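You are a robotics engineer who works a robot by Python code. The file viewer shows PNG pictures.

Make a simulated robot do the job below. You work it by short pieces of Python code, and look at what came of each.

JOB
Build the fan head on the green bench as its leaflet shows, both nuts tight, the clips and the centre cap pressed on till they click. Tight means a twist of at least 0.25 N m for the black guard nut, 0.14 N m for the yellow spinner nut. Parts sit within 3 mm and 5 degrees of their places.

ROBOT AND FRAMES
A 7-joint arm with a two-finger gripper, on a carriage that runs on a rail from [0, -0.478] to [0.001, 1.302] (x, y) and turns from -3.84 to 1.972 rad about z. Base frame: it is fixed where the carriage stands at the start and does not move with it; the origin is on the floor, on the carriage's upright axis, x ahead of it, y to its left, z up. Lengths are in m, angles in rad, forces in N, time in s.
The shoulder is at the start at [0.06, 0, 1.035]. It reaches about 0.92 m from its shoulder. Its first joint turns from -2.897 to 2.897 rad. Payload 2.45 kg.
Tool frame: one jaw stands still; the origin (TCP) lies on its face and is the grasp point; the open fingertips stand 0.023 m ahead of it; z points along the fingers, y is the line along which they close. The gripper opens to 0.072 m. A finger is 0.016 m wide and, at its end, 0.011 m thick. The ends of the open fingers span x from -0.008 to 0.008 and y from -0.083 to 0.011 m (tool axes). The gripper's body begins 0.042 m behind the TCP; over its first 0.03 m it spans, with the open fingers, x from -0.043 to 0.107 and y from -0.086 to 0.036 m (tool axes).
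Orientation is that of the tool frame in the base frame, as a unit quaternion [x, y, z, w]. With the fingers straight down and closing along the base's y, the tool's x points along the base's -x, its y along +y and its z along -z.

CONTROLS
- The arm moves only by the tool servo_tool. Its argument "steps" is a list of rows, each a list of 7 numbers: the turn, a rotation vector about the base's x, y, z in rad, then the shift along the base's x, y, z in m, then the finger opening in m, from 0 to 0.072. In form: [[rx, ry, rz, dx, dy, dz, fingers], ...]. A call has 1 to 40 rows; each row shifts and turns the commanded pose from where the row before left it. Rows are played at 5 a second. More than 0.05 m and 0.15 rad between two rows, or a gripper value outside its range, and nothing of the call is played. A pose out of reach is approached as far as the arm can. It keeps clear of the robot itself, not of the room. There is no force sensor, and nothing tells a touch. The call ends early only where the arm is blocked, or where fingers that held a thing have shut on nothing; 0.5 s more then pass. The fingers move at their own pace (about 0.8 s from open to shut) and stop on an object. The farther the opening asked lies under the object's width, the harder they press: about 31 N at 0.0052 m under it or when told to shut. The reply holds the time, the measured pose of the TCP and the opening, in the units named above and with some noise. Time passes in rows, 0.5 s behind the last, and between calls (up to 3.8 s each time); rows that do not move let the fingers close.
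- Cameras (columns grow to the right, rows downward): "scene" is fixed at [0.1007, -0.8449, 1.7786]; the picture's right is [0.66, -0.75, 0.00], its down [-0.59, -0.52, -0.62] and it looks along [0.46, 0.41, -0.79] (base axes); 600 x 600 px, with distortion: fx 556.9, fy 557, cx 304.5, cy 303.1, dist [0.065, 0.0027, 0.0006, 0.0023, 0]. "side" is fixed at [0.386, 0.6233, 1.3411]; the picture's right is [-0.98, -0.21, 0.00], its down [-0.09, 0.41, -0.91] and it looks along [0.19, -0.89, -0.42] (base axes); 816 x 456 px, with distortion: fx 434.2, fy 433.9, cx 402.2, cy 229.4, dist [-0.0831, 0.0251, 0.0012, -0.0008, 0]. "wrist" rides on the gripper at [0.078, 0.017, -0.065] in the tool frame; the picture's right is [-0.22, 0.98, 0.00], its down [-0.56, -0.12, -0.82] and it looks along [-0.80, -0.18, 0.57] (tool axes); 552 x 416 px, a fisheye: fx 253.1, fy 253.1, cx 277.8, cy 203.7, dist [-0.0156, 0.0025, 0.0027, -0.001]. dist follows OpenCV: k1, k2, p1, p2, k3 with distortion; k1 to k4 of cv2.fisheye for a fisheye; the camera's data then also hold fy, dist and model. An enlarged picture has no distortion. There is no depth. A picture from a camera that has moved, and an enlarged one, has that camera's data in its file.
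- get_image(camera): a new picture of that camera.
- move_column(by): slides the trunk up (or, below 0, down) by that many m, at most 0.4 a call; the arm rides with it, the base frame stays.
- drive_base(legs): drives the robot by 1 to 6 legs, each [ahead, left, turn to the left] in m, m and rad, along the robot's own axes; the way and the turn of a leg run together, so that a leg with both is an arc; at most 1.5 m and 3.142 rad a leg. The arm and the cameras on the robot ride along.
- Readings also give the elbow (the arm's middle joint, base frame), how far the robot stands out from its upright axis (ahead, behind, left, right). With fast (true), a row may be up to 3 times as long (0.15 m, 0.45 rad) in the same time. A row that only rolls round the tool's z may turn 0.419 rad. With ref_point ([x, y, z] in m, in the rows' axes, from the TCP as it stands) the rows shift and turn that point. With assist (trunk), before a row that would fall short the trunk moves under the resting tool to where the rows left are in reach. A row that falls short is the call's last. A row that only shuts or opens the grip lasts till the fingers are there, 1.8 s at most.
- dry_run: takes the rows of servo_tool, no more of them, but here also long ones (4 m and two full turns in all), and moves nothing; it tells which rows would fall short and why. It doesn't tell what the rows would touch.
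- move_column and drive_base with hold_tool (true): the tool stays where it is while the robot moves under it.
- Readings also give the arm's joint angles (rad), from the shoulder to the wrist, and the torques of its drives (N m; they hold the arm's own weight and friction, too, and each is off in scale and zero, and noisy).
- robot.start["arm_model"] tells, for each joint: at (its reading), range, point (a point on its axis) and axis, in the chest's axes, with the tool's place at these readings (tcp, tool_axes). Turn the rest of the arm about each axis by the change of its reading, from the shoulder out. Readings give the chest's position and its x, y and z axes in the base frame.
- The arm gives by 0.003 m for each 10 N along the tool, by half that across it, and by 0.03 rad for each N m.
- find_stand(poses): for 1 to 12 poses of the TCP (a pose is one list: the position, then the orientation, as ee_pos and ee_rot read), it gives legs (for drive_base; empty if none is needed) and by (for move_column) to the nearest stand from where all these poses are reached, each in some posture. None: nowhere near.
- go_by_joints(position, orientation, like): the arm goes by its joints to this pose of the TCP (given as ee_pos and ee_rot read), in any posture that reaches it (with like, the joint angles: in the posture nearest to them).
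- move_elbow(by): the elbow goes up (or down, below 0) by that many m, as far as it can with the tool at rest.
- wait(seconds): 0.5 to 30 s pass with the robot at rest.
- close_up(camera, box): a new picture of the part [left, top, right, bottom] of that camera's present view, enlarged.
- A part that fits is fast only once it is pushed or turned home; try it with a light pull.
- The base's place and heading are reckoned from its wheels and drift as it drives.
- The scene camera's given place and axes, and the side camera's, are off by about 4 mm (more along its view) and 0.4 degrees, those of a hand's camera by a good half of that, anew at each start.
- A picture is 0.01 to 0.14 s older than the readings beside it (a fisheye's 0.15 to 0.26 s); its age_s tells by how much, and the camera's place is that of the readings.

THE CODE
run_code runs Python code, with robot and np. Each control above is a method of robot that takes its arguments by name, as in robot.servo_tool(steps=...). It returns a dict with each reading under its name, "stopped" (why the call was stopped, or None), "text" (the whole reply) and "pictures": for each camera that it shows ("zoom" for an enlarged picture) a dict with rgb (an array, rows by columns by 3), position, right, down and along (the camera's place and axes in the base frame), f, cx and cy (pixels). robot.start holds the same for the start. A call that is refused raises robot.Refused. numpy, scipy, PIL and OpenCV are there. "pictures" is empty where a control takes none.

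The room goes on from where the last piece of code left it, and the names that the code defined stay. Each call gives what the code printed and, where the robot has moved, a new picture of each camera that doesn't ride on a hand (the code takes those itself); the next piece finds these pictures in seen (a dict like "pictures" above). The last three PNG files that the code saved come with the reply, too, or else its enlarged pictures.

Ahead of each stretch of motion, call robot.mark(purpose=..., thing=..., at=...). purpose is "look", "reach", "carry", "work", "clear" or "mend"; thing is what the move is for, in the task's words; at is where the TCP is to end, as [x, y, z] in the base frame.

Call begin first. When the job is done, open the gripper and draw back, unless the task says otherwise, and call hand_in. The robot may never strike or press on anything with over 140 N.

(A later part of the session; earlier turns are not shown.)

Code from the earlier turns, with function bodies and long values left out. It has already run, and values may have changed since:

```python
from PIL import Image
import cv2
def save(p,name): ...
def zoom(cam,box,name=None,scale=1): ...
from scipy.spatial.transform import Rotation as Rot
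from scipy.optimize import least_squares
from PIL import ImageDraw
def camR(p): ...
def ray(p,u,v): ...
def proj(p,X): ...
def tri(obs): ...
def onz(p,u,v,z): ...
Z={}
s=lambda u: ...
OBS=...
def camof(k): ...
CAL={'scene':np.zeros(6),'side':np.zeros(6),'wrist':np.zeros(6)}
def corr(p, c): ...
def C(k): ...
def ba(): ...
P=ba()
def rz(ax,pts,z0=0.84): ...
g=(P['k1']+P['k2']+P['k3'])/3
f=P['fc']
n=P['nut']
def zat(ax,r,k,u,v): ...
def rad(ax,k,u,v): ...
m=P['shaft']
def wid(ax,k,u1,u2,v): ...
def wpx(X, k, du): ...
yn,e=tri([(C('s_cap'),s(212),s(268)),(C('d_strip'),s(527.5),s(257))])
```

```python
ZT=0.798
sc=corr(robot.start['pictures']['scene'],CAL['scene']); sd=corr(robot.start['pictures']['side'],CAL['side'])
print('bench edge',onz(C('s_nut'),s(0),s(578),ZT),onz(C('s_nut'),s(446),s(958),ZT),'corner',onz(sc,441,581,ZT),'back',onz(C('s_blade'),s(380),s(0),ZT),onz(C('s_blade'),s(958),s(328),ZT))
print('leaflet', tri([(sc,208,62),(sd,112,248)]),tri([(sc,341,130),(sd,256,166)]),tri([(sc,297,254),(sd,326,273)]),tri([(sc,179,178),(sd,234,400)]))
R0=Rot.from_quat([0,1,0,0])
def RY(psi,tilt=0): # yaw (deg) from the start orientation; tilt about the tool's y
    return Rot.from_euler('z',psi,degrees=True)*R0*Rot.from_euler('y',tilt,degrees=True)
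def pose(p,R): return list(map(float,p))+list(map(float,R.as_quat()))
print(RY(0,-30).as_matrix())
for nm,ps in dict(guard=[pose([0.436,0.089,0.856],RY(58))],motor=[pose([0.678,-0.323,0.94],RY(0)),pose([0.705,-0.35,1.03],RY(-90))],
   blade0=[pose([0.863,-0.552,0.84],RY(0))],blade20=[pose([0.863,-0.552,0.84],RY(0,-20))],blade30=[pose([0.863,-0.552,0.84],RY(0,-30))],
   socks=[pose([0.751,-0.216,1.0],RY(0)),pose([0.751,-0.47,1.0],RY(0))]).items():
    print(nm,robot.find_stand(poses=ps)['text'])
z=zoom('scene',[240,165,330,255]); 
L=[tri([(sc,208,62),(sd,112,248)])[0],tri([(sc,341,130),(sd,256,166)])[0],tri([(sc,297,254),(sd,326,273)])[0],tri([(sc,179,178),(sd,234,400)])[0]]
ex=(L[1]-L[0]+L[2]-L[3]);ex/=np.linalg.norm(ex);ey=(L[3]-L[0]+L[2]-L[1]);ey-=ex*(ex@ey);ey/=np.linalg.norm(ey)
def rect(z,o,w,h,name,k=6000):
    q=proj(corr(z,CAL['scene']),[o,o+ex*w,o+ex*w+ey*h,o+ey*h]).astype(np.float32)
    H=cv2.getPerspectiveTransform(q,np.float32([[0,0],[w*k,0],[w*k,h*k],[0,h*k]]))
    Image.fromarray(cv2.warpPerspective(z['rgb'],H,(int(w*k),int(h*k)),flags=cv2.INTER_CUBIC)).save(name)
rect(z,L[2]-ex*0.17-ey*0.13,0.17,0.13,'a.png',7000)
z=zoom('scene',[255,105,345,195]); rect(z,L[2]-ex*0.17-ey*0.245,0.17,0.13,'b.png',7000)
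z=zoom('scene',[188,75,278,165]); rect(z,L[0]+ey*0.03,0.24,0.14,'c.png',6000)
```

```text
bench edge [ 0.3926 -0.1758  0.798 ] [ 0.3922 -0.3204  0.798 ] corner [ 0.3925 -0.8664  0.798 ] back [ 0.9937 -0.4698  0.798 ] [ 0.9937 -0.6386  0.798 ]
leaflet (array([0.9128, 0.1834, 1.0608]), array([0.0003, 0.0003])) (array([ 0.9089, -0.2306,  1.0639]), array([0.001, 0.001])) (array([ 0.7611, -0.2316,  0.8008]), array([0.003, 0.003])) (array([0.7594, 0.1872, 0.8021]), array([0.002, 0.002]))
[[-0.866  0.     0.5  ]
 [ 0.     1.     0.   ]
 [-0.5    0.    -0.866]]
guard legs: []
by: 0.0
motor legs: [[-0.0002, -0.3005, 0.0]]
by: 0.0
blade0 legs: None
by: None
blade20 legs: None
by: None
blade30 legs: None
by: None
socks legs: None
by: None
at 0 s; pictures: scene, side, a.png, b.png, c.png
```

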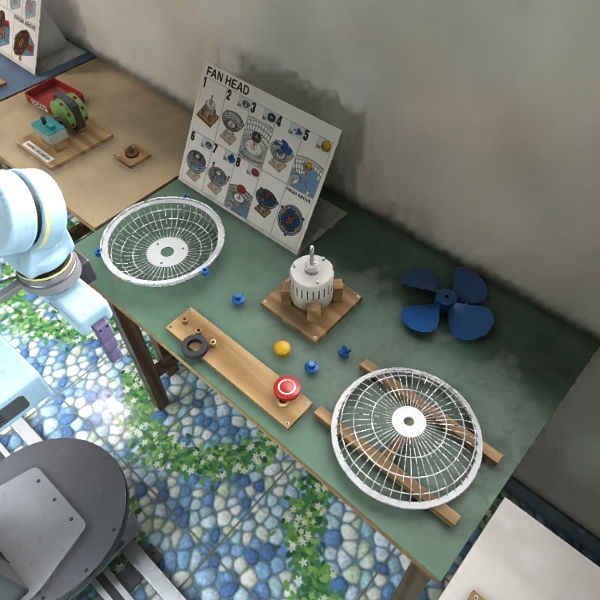

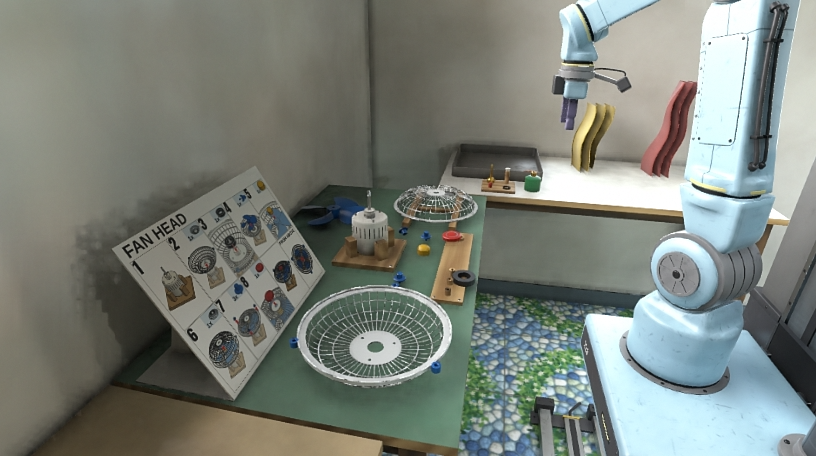

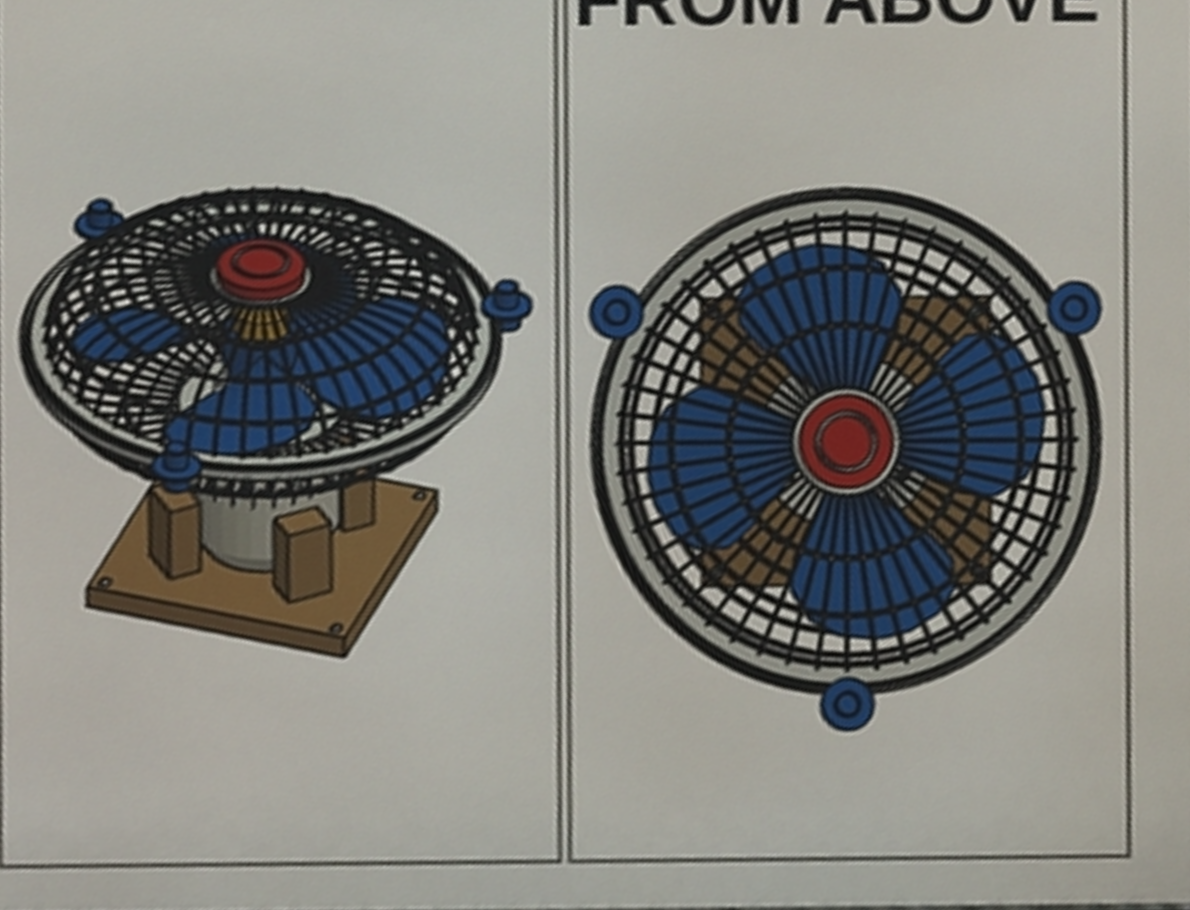

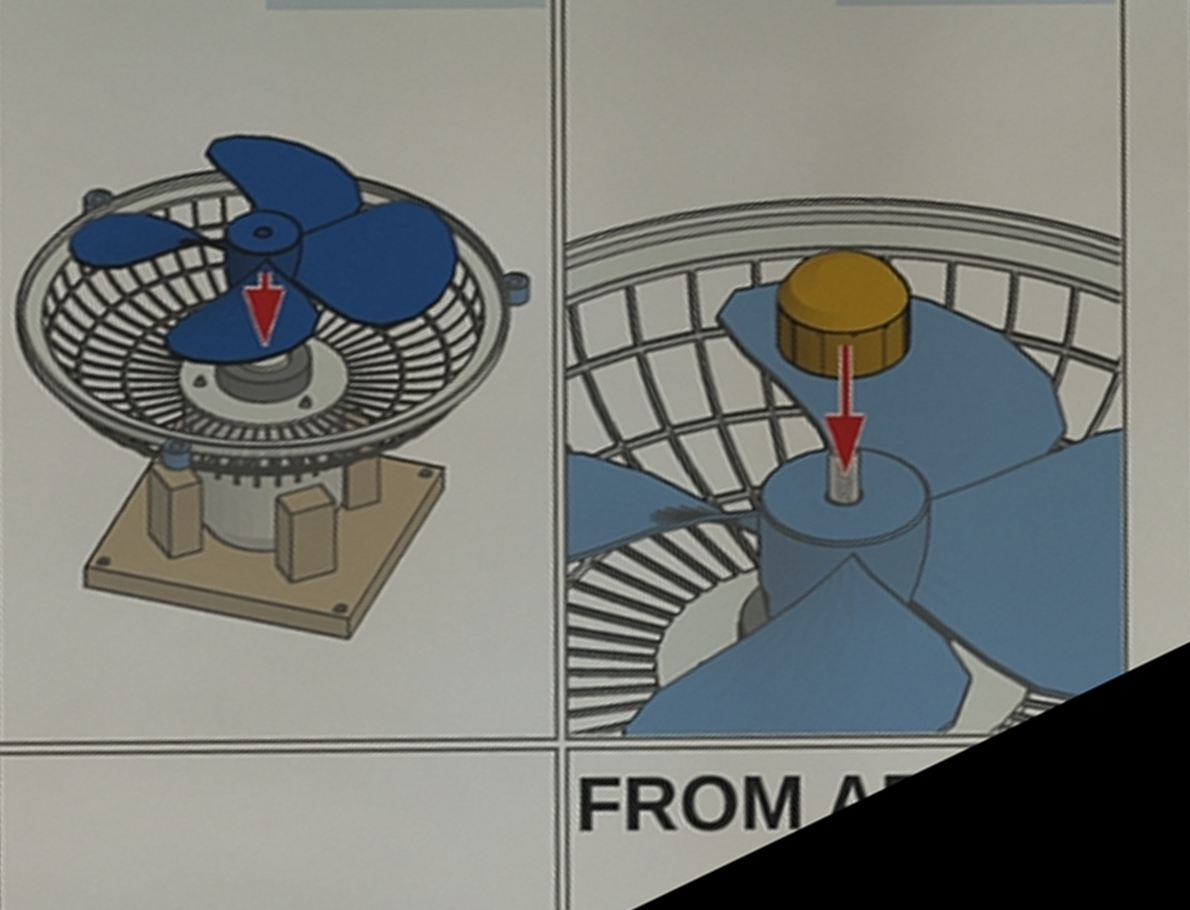

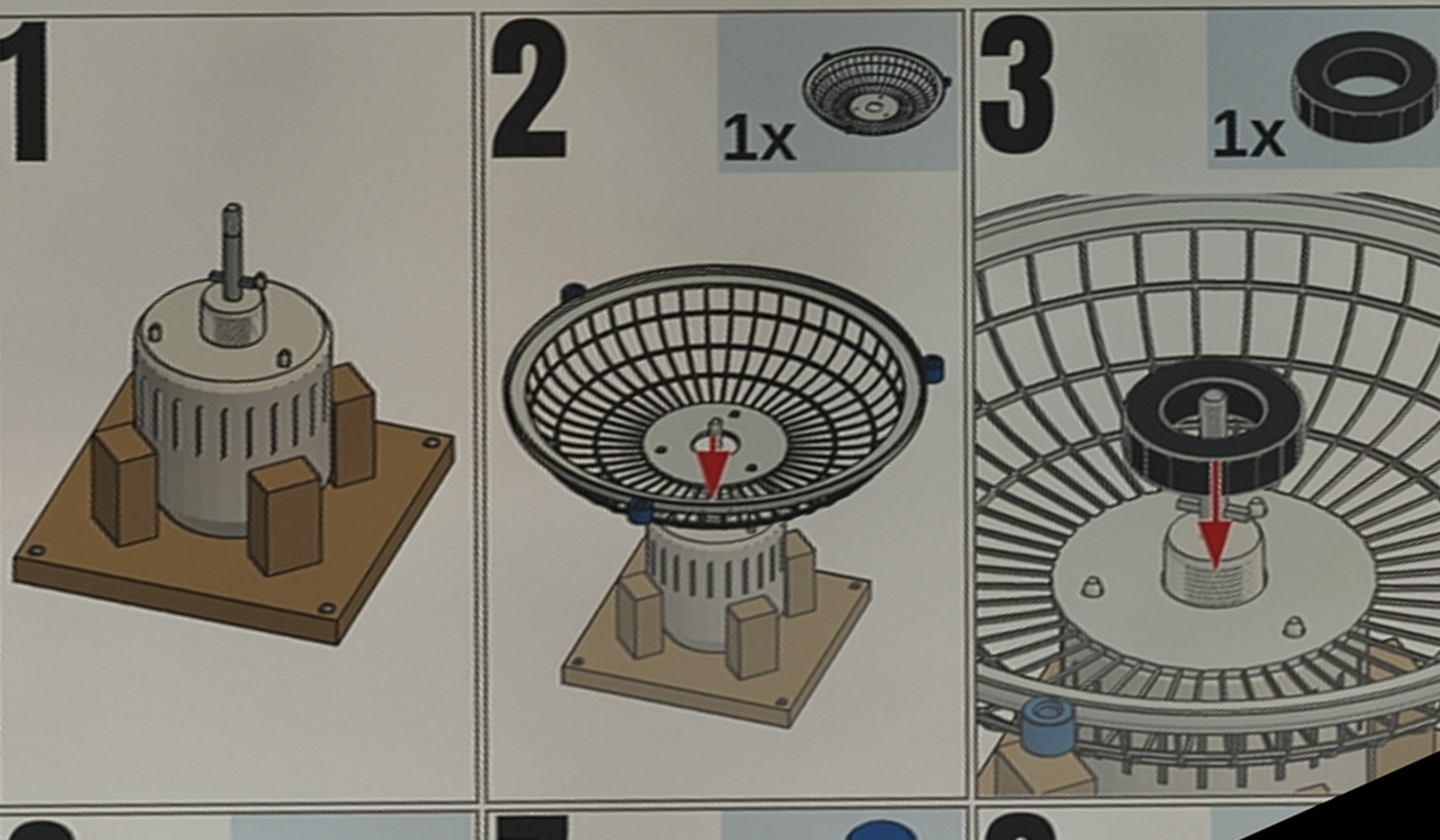

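```python
AM=robot.start['arm_model']; QR=np.array(AM['range'])
def fk(q,chest=np.array([0,0,1.0344]),head=0.,allp=False):
    R=np.eye(3);t=np.zeros(3);pts=[];axs=[]
    for i in range(7):
        a=np.array(AM['axis'][i]);a=a/np.linalg.norm(a);p=np.array(AM['point'][i])
        pts.append(R@p+t);axs.append(R@a)
        Ri=Rot.from_rotvec(a*(q[i]-AM['at'][i])).as_matrix()
        t=R@(p-Ri@p)+t;R=R@Ri
    H=Rot.from_euler('z',head).as_matrix()
    pos=H@(R@np.array(AM['tcp'])+t)+chest;Rt=H@R@np.array(AM['tool_axes']).T
    if allp: return pos,Rt,np.array(pts)@H.T+chest,np.array(axs)@H.T
    return pos,Rt
def ik(p,R,q0,chest,head=0.,w=0.002):
    def res(q):
        a,b=fk(q,chest,head); return np.r_[a-p,0.2*(Rot.from_matrix(b)*R.inv()).as_rotvec(),w*(q-q0)]
    o=least_squares(res,np.clip(q0,QR[:,0]+1e-3,QR[:,1]-1e-3),bounds=(QR[:,0],QR[:,1])); return o.x,np.linalg.norm(o.fun[:6])
print(fk(np.zeros(7),allp=True))
for e in [0.035,0.1,0.2,0.3,0.5,0.8]:
    pts=fk(np.array([0,0,0,e,0,0,0]),allp=True)[2]; print(e,np.linalg.norm(pts[5]-pts[1]))
st=robot.start; p0=np.array(st['ee_pos']);Rs=Rot.from_quat(st['ee_rot'])
def dry(poses,p=None,R=None):
    p=p0 if p is None else p; R=Rs if R is None else R; rows=[]
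    for a,b in poses:
        rows.append(list((b*R.inv()).as_rotvec())+list(np.array(a)-p)+[0.05]);p=np.array(a);R=b
    return robot.dry_run(steps=rows)
r=dry([([0.5,0,1.0],RY(0)),([0.751,0.134,1.0],RY(0))]); print(r.keys(),r['text'])
for t in [-20,-30,-40,-50]:
    print(t,dry([([0.6,-0.08,1.0],RY(0,t)),([0.863,-0.078,0.84],RY(0,t))])['text'])
```

```text
(array([0.06  , 0.    , 1.9459]), array([[ 1.    ,  0.0001,  0.    ],
       [-0.0001,  1.    , -0.    ],
       [-0.    ,  0.    ,  1.    ]]), array([[ 0.06  ,  0.    ,  0.866 ],
       [ 0.06  ,  0.    ,  1.0344],
       [ 0.06  ,  0.    ,  1.1562],
       [ 0.0983,  0.    ,  1.4402],
       [ 0.0599, -0.    ,  1.544 ],
       [ 0.06  ,  0.    ,  1.7643],
       [ 0.06  ,  0.    ,  1.8343]]), array([[ 0.    ,  0.    , -1.    ],
       [ 0.0001,  1.    ,  0.    ],
       [ 0.    ,  0.    ,  1.    ],
       [ 0.0001,  1.    , -0.    ],
       [-0.    ,  0.0001,  1.    ],
       [ 0.0001,  0.8659,  0.5002],
       [ 0.    , -0.    ,  1.    ]]))
0.035 0.7311652927047436
0.1 0.732862422895591
0.2 0.7339802681931195
0.3 0.733286069404742
0.5 0.7264734306116044
0.8 0.7028614248047869
dict_keys(['stopped', 'text', 'every row is in reach', 'pictures']) every row is in reach
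-20 would fall short: row 2 (row 2: the arm is stretched; short by 0.01 m and 0.0 rad; no clear posture reaches the last pose from here; it does with the tool turned by [0.0, -0.524, 0.0] rad about the base axes; with assist the robot looks for a place from which the rows are in reach)
-30 every row is in reach
-40 every row is in reach
-50 every row is in reach
at 0 s; pictures: scene, side
```

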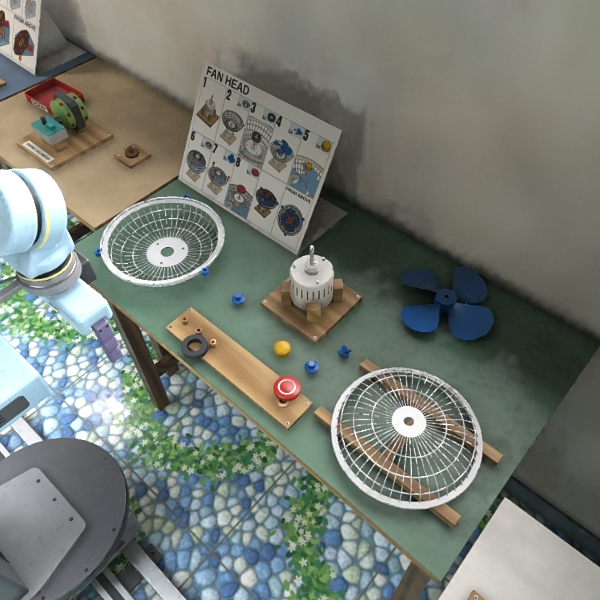

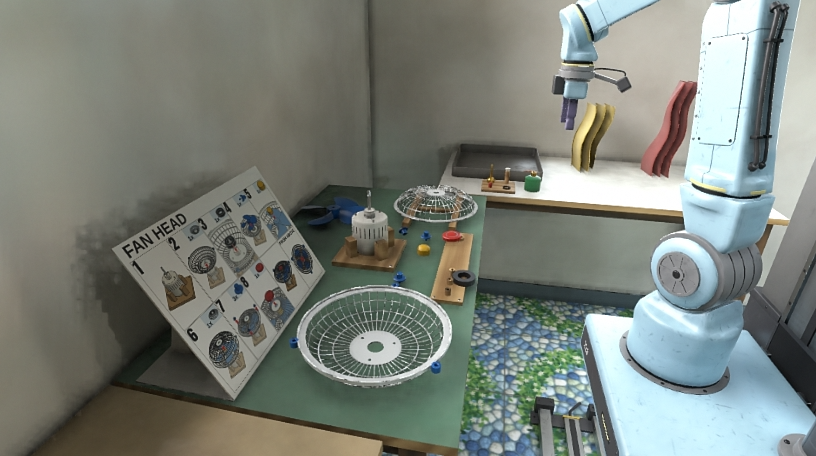

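```python
class S: pass
S.p=np.array([0.2334,-0.3269,1.1835]);S.R=R0;S.g=0.072;S.last=robot.start;S.log=[]
def prof(t,T,a=0.35):
    # smooth ramp up, cruise, ramp down
    x=np.clip(t/T,0,1);v=1/(1-a)
    up=lambda x: v*(x/2-a/(2*np.pi)*np.sin(np.pi*x/a))
    return up(x) if x<a else (1-up(1-x) if x>1-a else v*(a/2+x-a))
def W(p=None,R=None,g=None,v=0.2,w=0.68,ov=0.0,T=None): return dict(p=p,R=R,g=g,v=v,w=w,ov=ov,T=T)
def plan(wps,p=None,R=None,g=None):
    p=S.p if p is None else p;R=S.R if R is None else R;g=S.g if g is None else g
    pa,Ra,ga=np.array(p),R,g;segs=[];t=0
    for w in wps:
        pb=pa if w['p'] is None else np.array(w['p'],float);Rb=Ra if w['R'] is None else w['R'];gb=ga if w['g'] is None else w['g']
        rv=(Rb*Ra.inv()).as_rotvec();Tc=max(np.linalg.norm(pb-pa)/w['v'],np.linalg.norm(rv)/w['w'],0.1)
        ramp=min(0.6,Tc);T=Tc+ramp
        if w['T']: T=max(T,w['T'])
        t0=max(0,t-w['ov']);segs.append((t0,T,min(0.5,ramp/T),pb-pa,rv,gb-ga));t=max(t,t0+T);pa,Ra,ga=pb,Rb,gb
    n=int(np.ceil(t/0.2-1e-6))
    while True:
        out=[]
        for i in range(1,n+1):
            tt=t*i/n;pp=np.array(p,float);RR=R;gg=g
            for t0,T,a,d,rv,dg in segs:
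                k=prof(tt-t0,T,a);pp=pp+k*d;RR=Rot.from_rotvec(k*rv)*RR;gg+=k*dg
            out.append((pp,RR,float(np.clip(gg,0,0.072))))
        rows=np.array(torows(out,p,R))
        if np.linalg.norm(rows[:,:3],axis=1).max()<0.149 and np.linalg.norm(rows[:,3:6],axis=1).max()<0.0495: return out
        n+=1
def torows(path,p,R):
    rows=[]
    for a,b,g in path:
        rows.append([float(x) for x in list((b*R.inv()).as_rotvec())+list(a-p)+[g]]);p,R=a,b
    return rows
def report(r):
    S.last=r;S.log.append(r)
    e=np.array(r['ee_pos'])-S.p;er=(Rot.from_quat(r['ee_rot'])*S.R.inv()).as_rotvec()
    print('t',r['time'],'stopped',r['stopped'],'pos',r['ee_pos'],'err mm',np.round(e*1000,1),'mrad',np.round(er*1000,1),'grip',r['grip_width']);print('   q',r['joint angles'],'tau',r['joint torques'])
def play(path,**kw):
    for i in range(0,len(path),40):
        part=path[i:i+40];r=robot.servo_tool(steps=torows(part,S.p,S.R),**kw)
        S.p,S.R,S.g=part[-1];report(r)
        if r['stopped']: print(r['text']);break
    return r
def go(*wps,**kw): return play(plan(wps),**kw)
def check(*wps):
    path=plan(wps);k=int(np.ceil(len(path)/40));sub=path[k-1::k]
    if len(path)%k: sub=sub[:39]+[path[-1]]
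    print(len(path),'rows:',robot.dry_run(steps=torows(sub,S.p,S.R))['text']);return path
def grip(g,n=1): return play([(S.p,S.R,g)]*n)
def U(deg): return np.array([np.cos(np.radians(deg)),np.sin(np.radians(deg)),0.])
EZ=np.array([0,0,1.])
g=(P['k1']+P['k2']+P['k3'])/3
aK=np.degrees(np.arctan2(*(P['k2']-g)[[1,0]]));print(aK,zat(P['k2'],0.008,'d_rimR',848,507))
pg=P['k2']+U(aK)*0.0088;pg[2]=0.858
robot.mark(purpose='reach',thing='rear guard',at=pg.tolist())
path=check(W(pg+[0,0,0.09],RY(aK-90),0.046,v=0.23),W(pg+[0,0,0.04],v=0.1,ov=0.6))
r=play(path);print(r['text'])
Z['w1a']=zoom('wrist',[100,30,400,256],'a.png',1.6)
w=robot.get_image(camera='wrist')['pictures']['wrist'];Image.fromarray(w['rgb']).resize((1104,832),Image.LANCZOS).save('b.png')
```

```text
148.1916461257185 0.8367334202882161
17 rows: every row is in reach
t 3.9 stopped None pos [0.4357, 0.0912, 0.8979] err mm [ 0.3  1.6 -0.1] mrad [ 0.8  2.7 -0.7] grip 0.046
   q [-0.002, 0.536, 0.29, 2.255, -0.499, 0.461, -0.522] tau [0.15, -13.02, 1.37, -3.99, -0.13, -0.05, -0.03]
time: 3.9
ee_pos: [0.4357, 0.0912, 0.8979]
ee_rot: [-0.486, 0.874, 0.001, -0.001]
grip_width: 0.046
joint angles: [-0.002, 0.536, 0.29, 2.255, -0.499, 0.461, -0.522]
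joint torques: [0.15, -13.02, 1.37, -3.99, -0.13, -0.05, -0.03]
elbow: [0.2976, 0.0115, 1.3663]
joints allow a turn about the tool's z of: [6.283, -2.967]
trunk travel left (down, up): [-0.518, 0.072]
robot x, y, heading: [0.0018, -0.0003, 0.005]
stands out: [0.514, 0.228, 1.512, 0.688]
chest position: [-0.0001, -0.0002, 1.0344]
chest axes: [[1.0, 0.0, -0.0001], [0.0, 1.0, 0.0], [0.0001, 0.0, 1.0]]
at 4 s; pictures: scene, side, a.png, b.png
```

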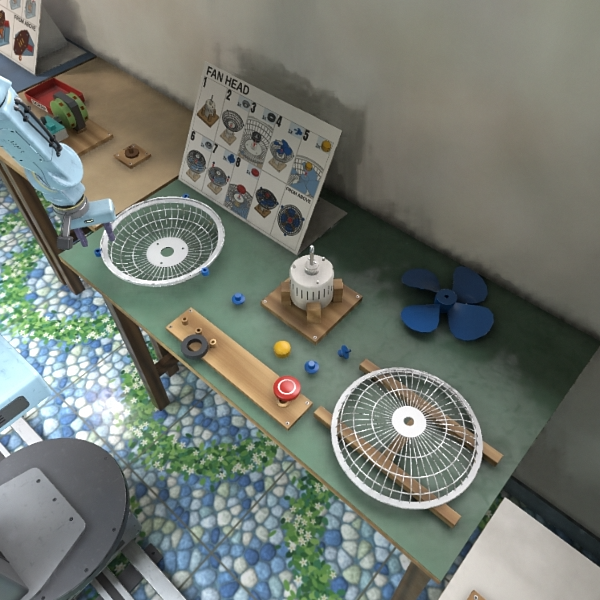

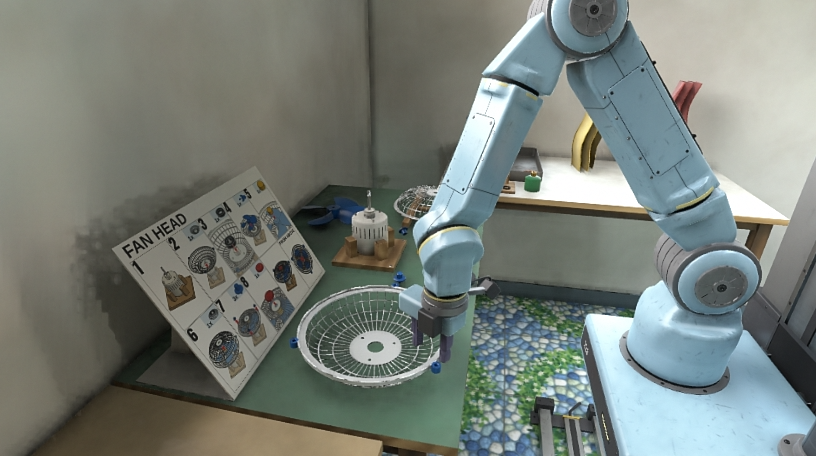

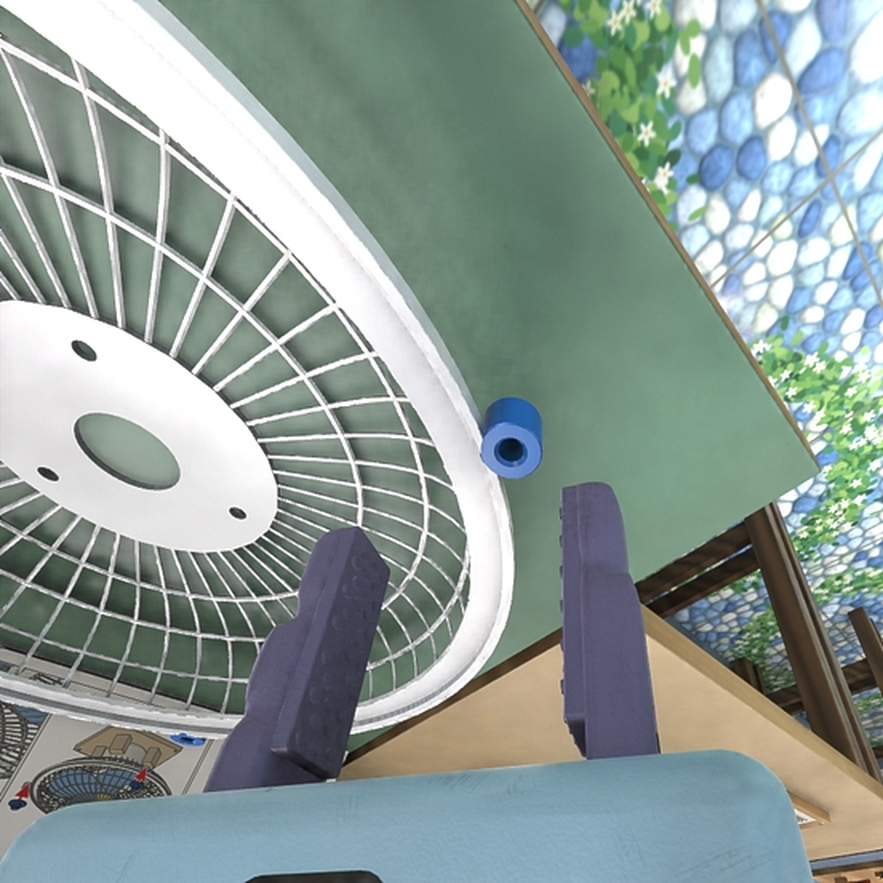

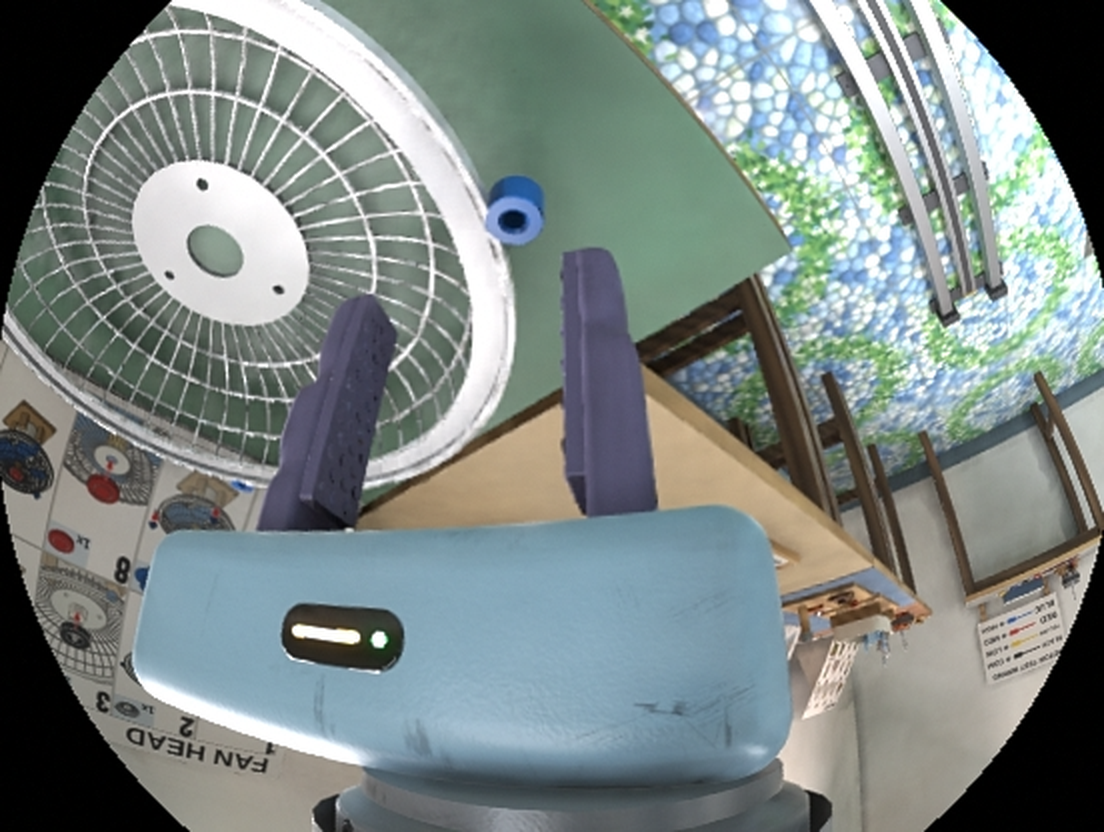

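```python
def toolpose(r): return np.array(r['ee_pos']),Rot.from_quat(r['ee_rot'])
for r_,k in [(robot.start,'w0a'),(S.last,'w1a')]:
    p,R=toolpose(r_);print(R.inv().apply(Z[k]['position']-p),R.inv().as_matrix()@camR(Z[k]))
    print('fk',fk(np.array(r_['joint angles']),np.array(r_['chest position']))[0],p)
Z['w1b']=zoom('wrist',[230,70,340,180],'a.png',1.6)
Z['d_g1']=zoom('side',[380,310,490,386],'b.png',1.6)
Z['s_g1']=zoom('scene',[45,180,145,280],'c.png',1.6)
R1=S.last
```

```text
[ 0.0788  0.0176 -0.0656] [[-0.2177 -0.5575 -0.8011]
 [ 0.976  -0.1239 -0.179 ]
 [ 0.0006 -0.8209  0.571 ]]
fk [ 0.2329 -0.3277  1.1835] [ 0.2338 -0.3267  1.1835]
[ 0.0796  0.0162 -0.0652] [[-0.2171 -0.56   -0.7995]
 [ 0.9761 -0.1243 -0.178 ]
 [ 0.0003 -0.8191  0.5737]]
fk [0.4353 0.0903 0.8976] [0.4357 0.0912 0.8979]
at 4 s; pictures: a.png, b.png, c.png
```

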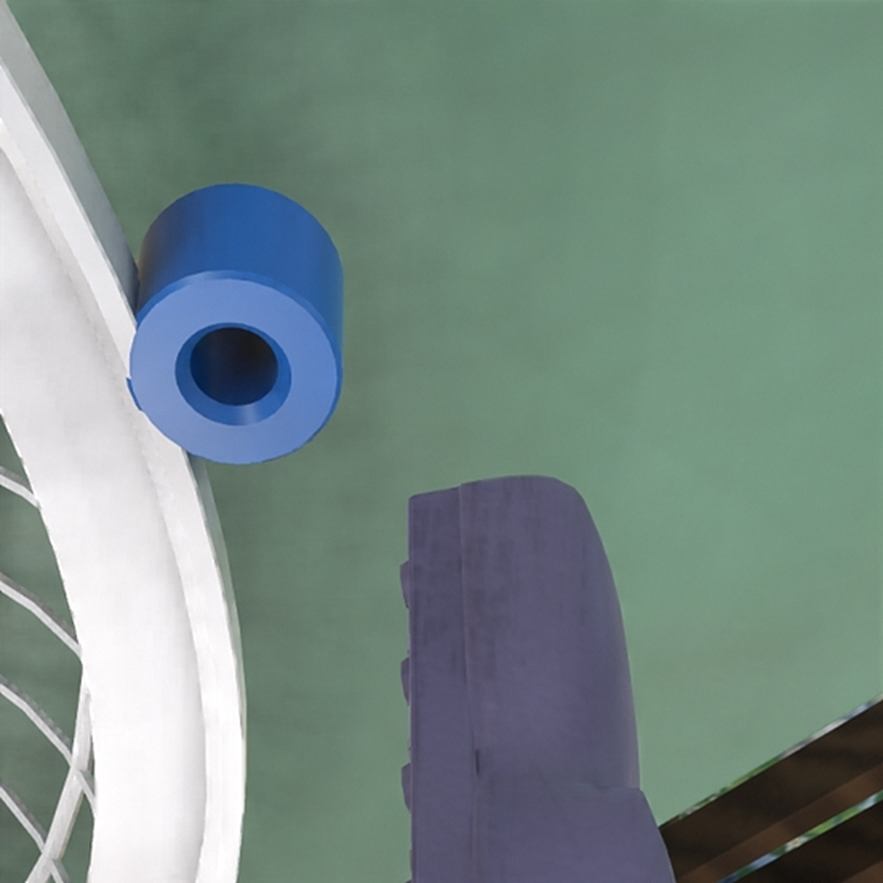

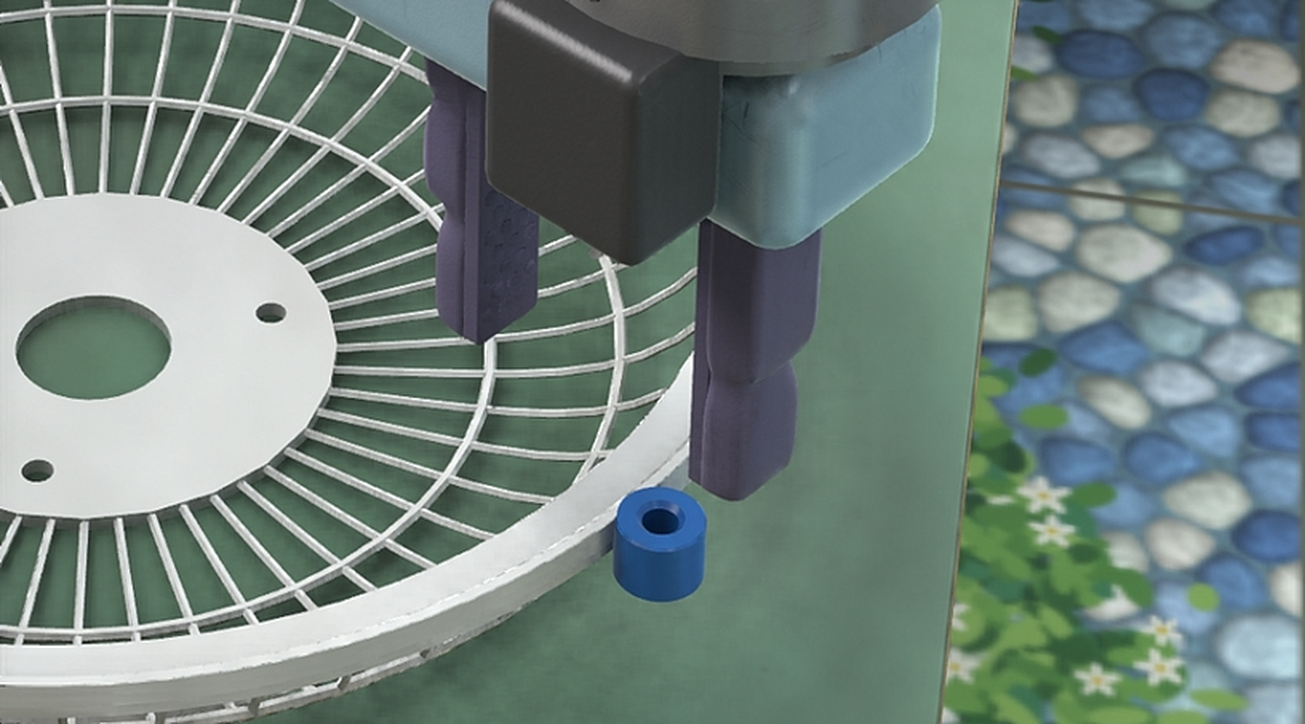

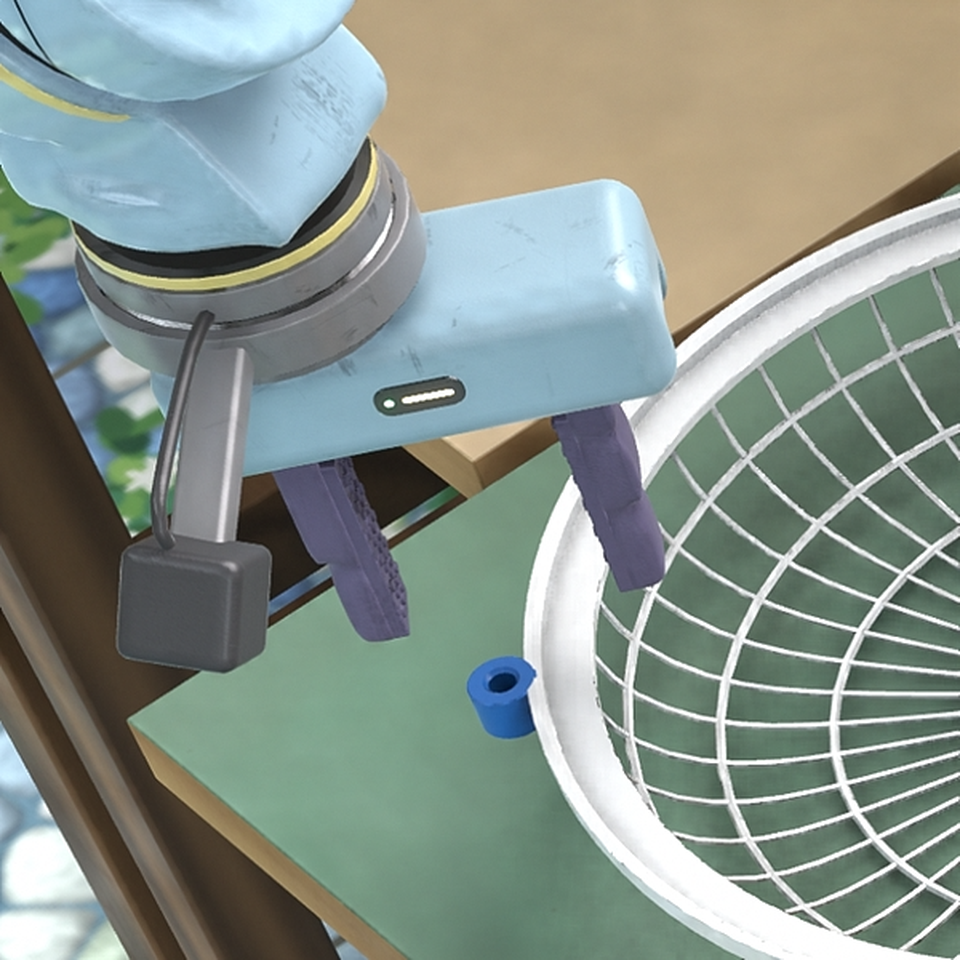

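```python
ST={0:dict(r=robot.start,cam=Z['w0a'],ep=0),1:dict(r=R1,cam=Z['w1a'],ep=0)}
STOF={'w0a':0,'w0b':0,'w0c':0,'w0d':0,'d_grip0':0,'w1a':1,'w1b':1,'d_g1':1,'s_g1':1}
OBS['w1a']=dict(h3=(84,350.5),h1=(237,513),h2=(47,473),k1=(188,739))
OBS['w1b']=dict(k2=(233.5,373.5))
# finger corners: F/M jaw, +/- tool x
FOB={'w1b':{'F+':(410,496)},'w1a':{'M+':(360,528),'M-':(391,571)},'d_g1':{'M-':(479,345),'M+':(537,304),'F-':(690,478)},'s_g1':{'F+':(402,637),'M+':(621,591)},'d_grip0':{'M-':(431,600)}}
MT=np.r_[0.0781,0.018,-0.0658,Rot.from_matrix(R0.inv().as_matrix()@camR(Z['w0a'])).as_rotvec()]
EP={0:np.zeros(6)};DS={}
def campose(p):
    return np.array(p['position']),Rot.from_matrix(camR(p))
def tool_from_cam(p,mt=None):
    mt=MT if mt is None else mt; c,Rc=campose(p);R=Rc*Rot.from_rotvec(mt[3:]).inv();return c-R.apply(mt[:3]),R
PIV=np.array([0.678,-0.35,0.93])
def r2w(X,e): return Rot.from_rotvec(e[3:]).apply(np.array(X)-PIV)+PIV+e[:3]
def w2r(X,e): return Rot.from_rotvec(e[3:]).inv().apply(np.array(X)-PIV-e[:3])+PIV
def movecam(p,e):
    q=dict(p);q['position']=r2w(p['position'],e);R=Rot.from_rotvec(e[3:]).as_matrix()@camR(p);q['right'],q['down'],q['along']=R.T;return q
def C(k):
    if k[0]=='w':
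        i=STOF[k];return corr(corr(movecam(Z[k],EP[ST[i]['ep']]),DS.get(i,np.zeros(6))),CAL['wrist'])
    return corr(Z[k],CAL[camof(k)])
FLAT=[['sPP','sMP','sPM','sMM'],['mA','mB'],['k1','k2','k3'],['h1','h2','h3','gc'],['t1','t2','t3'],['p1','p2','p3']]
def ba(show=None,sds=(0.0003,0.001)):
    global MT,FP
    view=lambda k: ('w%d'%STOF[k]) if k[0]=='w' else k[0]
    names=sorted({n for k in OBS for n in OBS[k] if len({view(j) for j in OBS if n in OBS[j]})>1})
    X0=np.array([tri([(C(k),s(OBS[k][n][0]),s(OBS[k][n][1])) for k in OBS if n in OBS[k]])[0] for n in names])
    sig={'scene':[.004,.004,.008]+[.007]*3,'side':[.004,.004,.008]+[.007]*3,'wrist':[.002,.002,.004]+[.004]*3}
    sts=sorted({STOF[k] for k in list(OBS)+list(FOB) if k in STOF});eps=[e for e in EP if e>0]
    def unpack(x):
        cal=dict(zip(['scene','side','wrist'],x[:18].reshape(3,6)));mt=x[18:24];fp=x[24:27];i=27
        ds=dict(zip(sts,x[i:i+6*len(sts)].reshape(-1,6)));i+=6*len(sts)
        ep=dict(zip(eps,x[i:i+6*len(eps)].reshape(-1,6)));ep[0]=np.zeros(6);i+=6*len(eps)
        return cal,mt,fp,ds,ep,dict(zip(names,x[i:].reshape(-1,3)))
    def res(x,verbose=False):
        cal,mt,fp,ds,ep,X=unpack(x);r=[]
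        def cam(k):
            if k[0]=='w':
                i=STOF[k];return corr(corr(movecam(Z[k],ep[ST[i]['ep']]),ds[i]),cal['wrist'])
            return corr(Z[k],cal[camof(k)])
        for k in OBS:
            nn=[n for n in OBS[k] if n in X]
            if not nn: continue
            e=proj(cam(k),[X[n] for n in nn])-s(np.array([OBS[k][n] for n in nn],float));r+=list(e.ravel()/0.6)
            if verbose:
                for n,ee in zip(nn,e):
                    if np.linalg.norm(ee)>1.2: print(k,n,ee)
        for k in FOB:
            i=STOF[k];tp,tR=tool_from_cam(corr(movecam(ST[i]['cam'],ep[ST[i]['ep']]),ds[i]),mt)
            for n,(u,v) in FOB[k].items():
                L_=np.array([(0.008+fp[0])*(1 if n[1]=='+' else -1),fp[1] if n[0]=='F' else -ST[i]['r']['grip_width']-fp[1],0.023+fp[2]])
                e=proj(cam(k),tp+tR.apply(L_))[0]-[s(u),s(v)];r+=list(e/1.0)
                if verbose and np.linalg.norm(e)>1.2: print(k,n,e)
        for c in cal: r+=list(cal[c]/np.array(sig[c])*1.5)
        r+=list(fp/0.0003)
        for i in sts: r+=list(ds[i]/np.array([sds[0]]*3+[sds[1]]*3))
        for i in ST:
            tp,tR=tool_from_cam(ST[i]['cam'],mt);p,R=toolpose(ST[i]['r']);r+=list((tp-p)/0.0007)+list((tR*R.inv()).as_rotvec()/0.002)
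        for e in eps: r+=list(ep[e]/np.array([.01,.01,.001,.001,.001,.02]))
        for grp in FLAT:
            zz=np.array([X[g][2] for g in grp if g in X]); r+=list((zz-zz.mean())/0.0002)
        return np.array(r)
    x0=np.r_[np.concatenate([CAL[c] for c in ['scene','side','wrist']]),MT,np.zeros(3),np.zeros(6*len(sts)),np.concatenate([EP[e] for e in eps]+[[]]),X0.ravel()]
    o=least_squares(res,x0,x_scale=0.001,loss='soft_l1',f_scale=2.0,max_nfev=12);res(o.x,True)
    cal,MT,FP,ds,ep,X=unpack(o.x);CAL.update(cal);DS.update(ds);EP.update(ep)
    print('cost',o.cost,len(o.fun));print(cal,'\nMT',MT,'FP',FP,'\nEP',ep)
    for i in ds: print('ds',i,np.round(ds[i]*1000,2))
    for n in (show or names): print(n,X[n])
    return X
P=ba(show=['k1','k2','k3','gc','shaft','p1','p2','p3','sMM','nut','hub'])
print(tool_from_cam(Z['w1a']),S.p)
```

```text
w0b clipA [0.3979 1.2275]
w1a k1 [-1.6476  0.0914]
w1b k2 [ 0.1125 -2.4413]
w1a M+ [-0.1875 -1.4171]
s_g1 F+ [ 2.7152 -0.6759]
s_g1 M+ [-1.5128  0.7515]
d_grip0 M- [-4.4555 -0.5298]
cost 72.58817060093334 268
{'scene': array([-0.0013,  0.0019,  0.0064, -0.0068, -0.0034,  0.002 ]), 'side': array([ 0.0016, -0.0016, -0.0054, -0.0026,  0.0003, -0.0011]), 'wrist': array([ 0.    ,  0.0019,  0.0026, -0.0017, -0.0018,  0.0013])} 
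MT [ 0.0788  0.0154 -0.0665 -0.6822 -0.8528  1.6341] FP [-0.0003  0.001   0.0003] 
EP {0: array([0., 0., 0., 0., 0., 0.])}
ds 0 [-0.19 -0.49 -0.23  0.63 -0.43 -0.21]
ds 1 [ 1.93  0.18  0.47 -0.42  0.37  0.18]
k1 [0.6968 0.0758 0.8479]
k2 [0.443  0.0835 0.848 ]
k3 [ 0.5632 -0.1396  0.848 ]
gc [0.5676 0.0067 0.8004]
shaft [ 0.6781 -0.3507  0.9779]
p1 [ 0.6596 -0.3187  0.9147]
p2 [ 0.7154 -0.3507  0.9148]
p3 [ 0.6596 -0.3826  0.9147]
sMM [ 0.4272 -0.5091  0.8078]
nut [ 0.4242 -0.254   0.8221]
hub [ 0.8631 -0.5739  0.8297]
(array([0.4344, 0.091 , 0.8965]), Rotation.from_matrix(array([[-0.5271, -0.8498, -0.0042],
                            [-0.8498,  0.5271,  0.0003],
                            [ 0.002 ,  0.0037, -1.    ]]))) [0.4354 0.0896 0.898 ]
at 4 s; pictures: none, as the robot has not moved
```

```python
del FOB['d_grip0']
SDS=(0.0008,0.002)
P=ba(show=['k1','k2','k3','gc','shaft','nut'],sds=SDS)
def toolw(i): return tool_from_cam(corr(movecam(ST[i]['cam'],EP[ST[i]['ep']]),DS.get(i,np.zeros(6))))
tp,tR=toolw(1);print(tp,S.p,'socket in tool',tR.inv().apply(P['k2']-tp),'centre',tR.inv().apply(P['gc']-tp))
print(toolw(0)[0])
```

```text
w0b clipA [0.3474 1.2111]
w1a k1 [-1.6855  0.303 ]
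w1a M+ [-0.2943 -1.377 ]
s_g1 F+ [ 2.7427 -0.4713]
s_g1 M+ [-1.5998  0.9624]
cost 51.52112661121443 266
{'scene': array([-0.0013,  0.0018,  0.0067, -0.0069, -0.0033,  0.002 ]), 'side': array([ 0.0015, -0.0017, -0.0052, -0.0027,  0.0004, -0.0011]), 'wrist': array([ 0.0002,  0.0019,  0.0027, -0.0016, -0.0019,  0.0012])} 
MT [ 0.0789  0.0152 -0.0665 -0.6822 -0.8529  1.6341] FP [-0.0002  0.0009  0.0002] 
EP {0: array([0., 0., 0., 0., 0., 0.])}
ds 0 [-0.49 -0.52 -0.2   0.35 -0.18 -0.1 ]
ds 1 [ 1.59  0.08  0.49 -0.15  0.19  0.03]
k1 [0.6968 0.0757 0.8479]
k2 [0.4432 0.0835 0.8481]
k3 [ 0.5632 -0.1397  0.848 ]
gc [0.5677 0.0066 0.8005]
shaft [ 0.6781 -0.3507  0.978 ]
nut [ 0.4243 -0.2541  0.8222]
[0.4335 0.0926 0.8963] [0.4354 0.0896 0.898 ] socket in tool [ 0.0025 -0.0133  0.0481] centre [ 0.0022 -0.1597  0.0952]
[ 0.2334 -0.3247  1.1824]
at 4 s; pictures: none, as the robot has not moved
```

```python
d=tR.inv().apply(P['k2']-tp)-[0,-0.0093,0.0108]
r=go(W(S.p+S.R.apply(d),v=0.06))
def station(r=None):
    i=max(ST)+1;z=robot.get_image(camera='wrist')['pictures']['wrist'];ST[i]=dict(r=S.last,cam=z,ep=max(EP),cmd=(S.p.copy(),S.R));return i
def shot(key,box,name=None,scale=1.6):
    Z[key]=zoom(camof(key),box,name,scale);STOF[key]=max(ST);return Z[key]
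def TC(k):
    # a wrist picture's camera in the tool frame
    q=dict(Z[k] if isinstance(k,str) else k);q['position']=MT[:3];q['right'],q['down'],q['along']=Rot.from_rotvec(MT[3:]).as_matrix().T;return corr(q,CAL['wrist'])
def circ(c,r,n=EZ,N=72):
    n=np.array(n,float)/np.linalg.norm(n);a=np.cross(n,[1,0,0] if abs(n[0])<0.9 else [0,1,0]);a/=np.linalg.norm(a);b=np.cross(n,a);t=np.linspace(0,2*np.pi,N+1)
    return np.array(c)+r*(np.outer(np.cos(t),a)+np.outer(np.sin(t),b))
def overlay(p,curves,name,scale=1.6,gain=1):
    im=Image.fromarray(np.clip(p['rgb']*float(gain),0,255).astype(np.uint8));im=im.resize((int(im.width*scale),int(im.height*scale)),Image.LANCZOS);d=ImageDraw.Draw(im)
    for i,c in enumerate(curves):
        q=(proj(p,c)+0.5)*scale-0.5;col=['red','yellow','magenta','cyan','lime'][i%5]
        if len(q)==1: d.line([q[0,0]-5,q[0,1],q[0,0]+5,q[0,1]],fill=col);d.line([q[0,0],q[0,1]-5,q[0,0],q[0,1]+5],fill=col)
        else: d.line([tuple(x) for x in q],fill=col)
    im.save(name)
i=station();shot('w2a',[170,70,350,250]);shot('d_g2',[380,310,490,386],'b.png');shot('w2b',[30,40,200,210],'c.png')
overlay(TC('w2a'),[circ([0,-0.0088,0.0108],0.0075),circ([0,-0.0088-0.1466,0.0158],0.1264,N=200)],'a.png')
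```

```text
t 5.5 stopped None pos [0.4377, 0.0847, 0.8617] err mm [ 0.3 -0.7  1. ] mrad [3.5 1.9 3.8] grip 0.046
   q [-0.045, 0.623, 0.218, 2.262, -0.525, 0.346, -0.461] tau [-0.5, -13.56, 0.9, -3.75, -0.11, -0.23, -0.06]
at 6 s; pictures: scene, side, b.png, c.png, a.png
```

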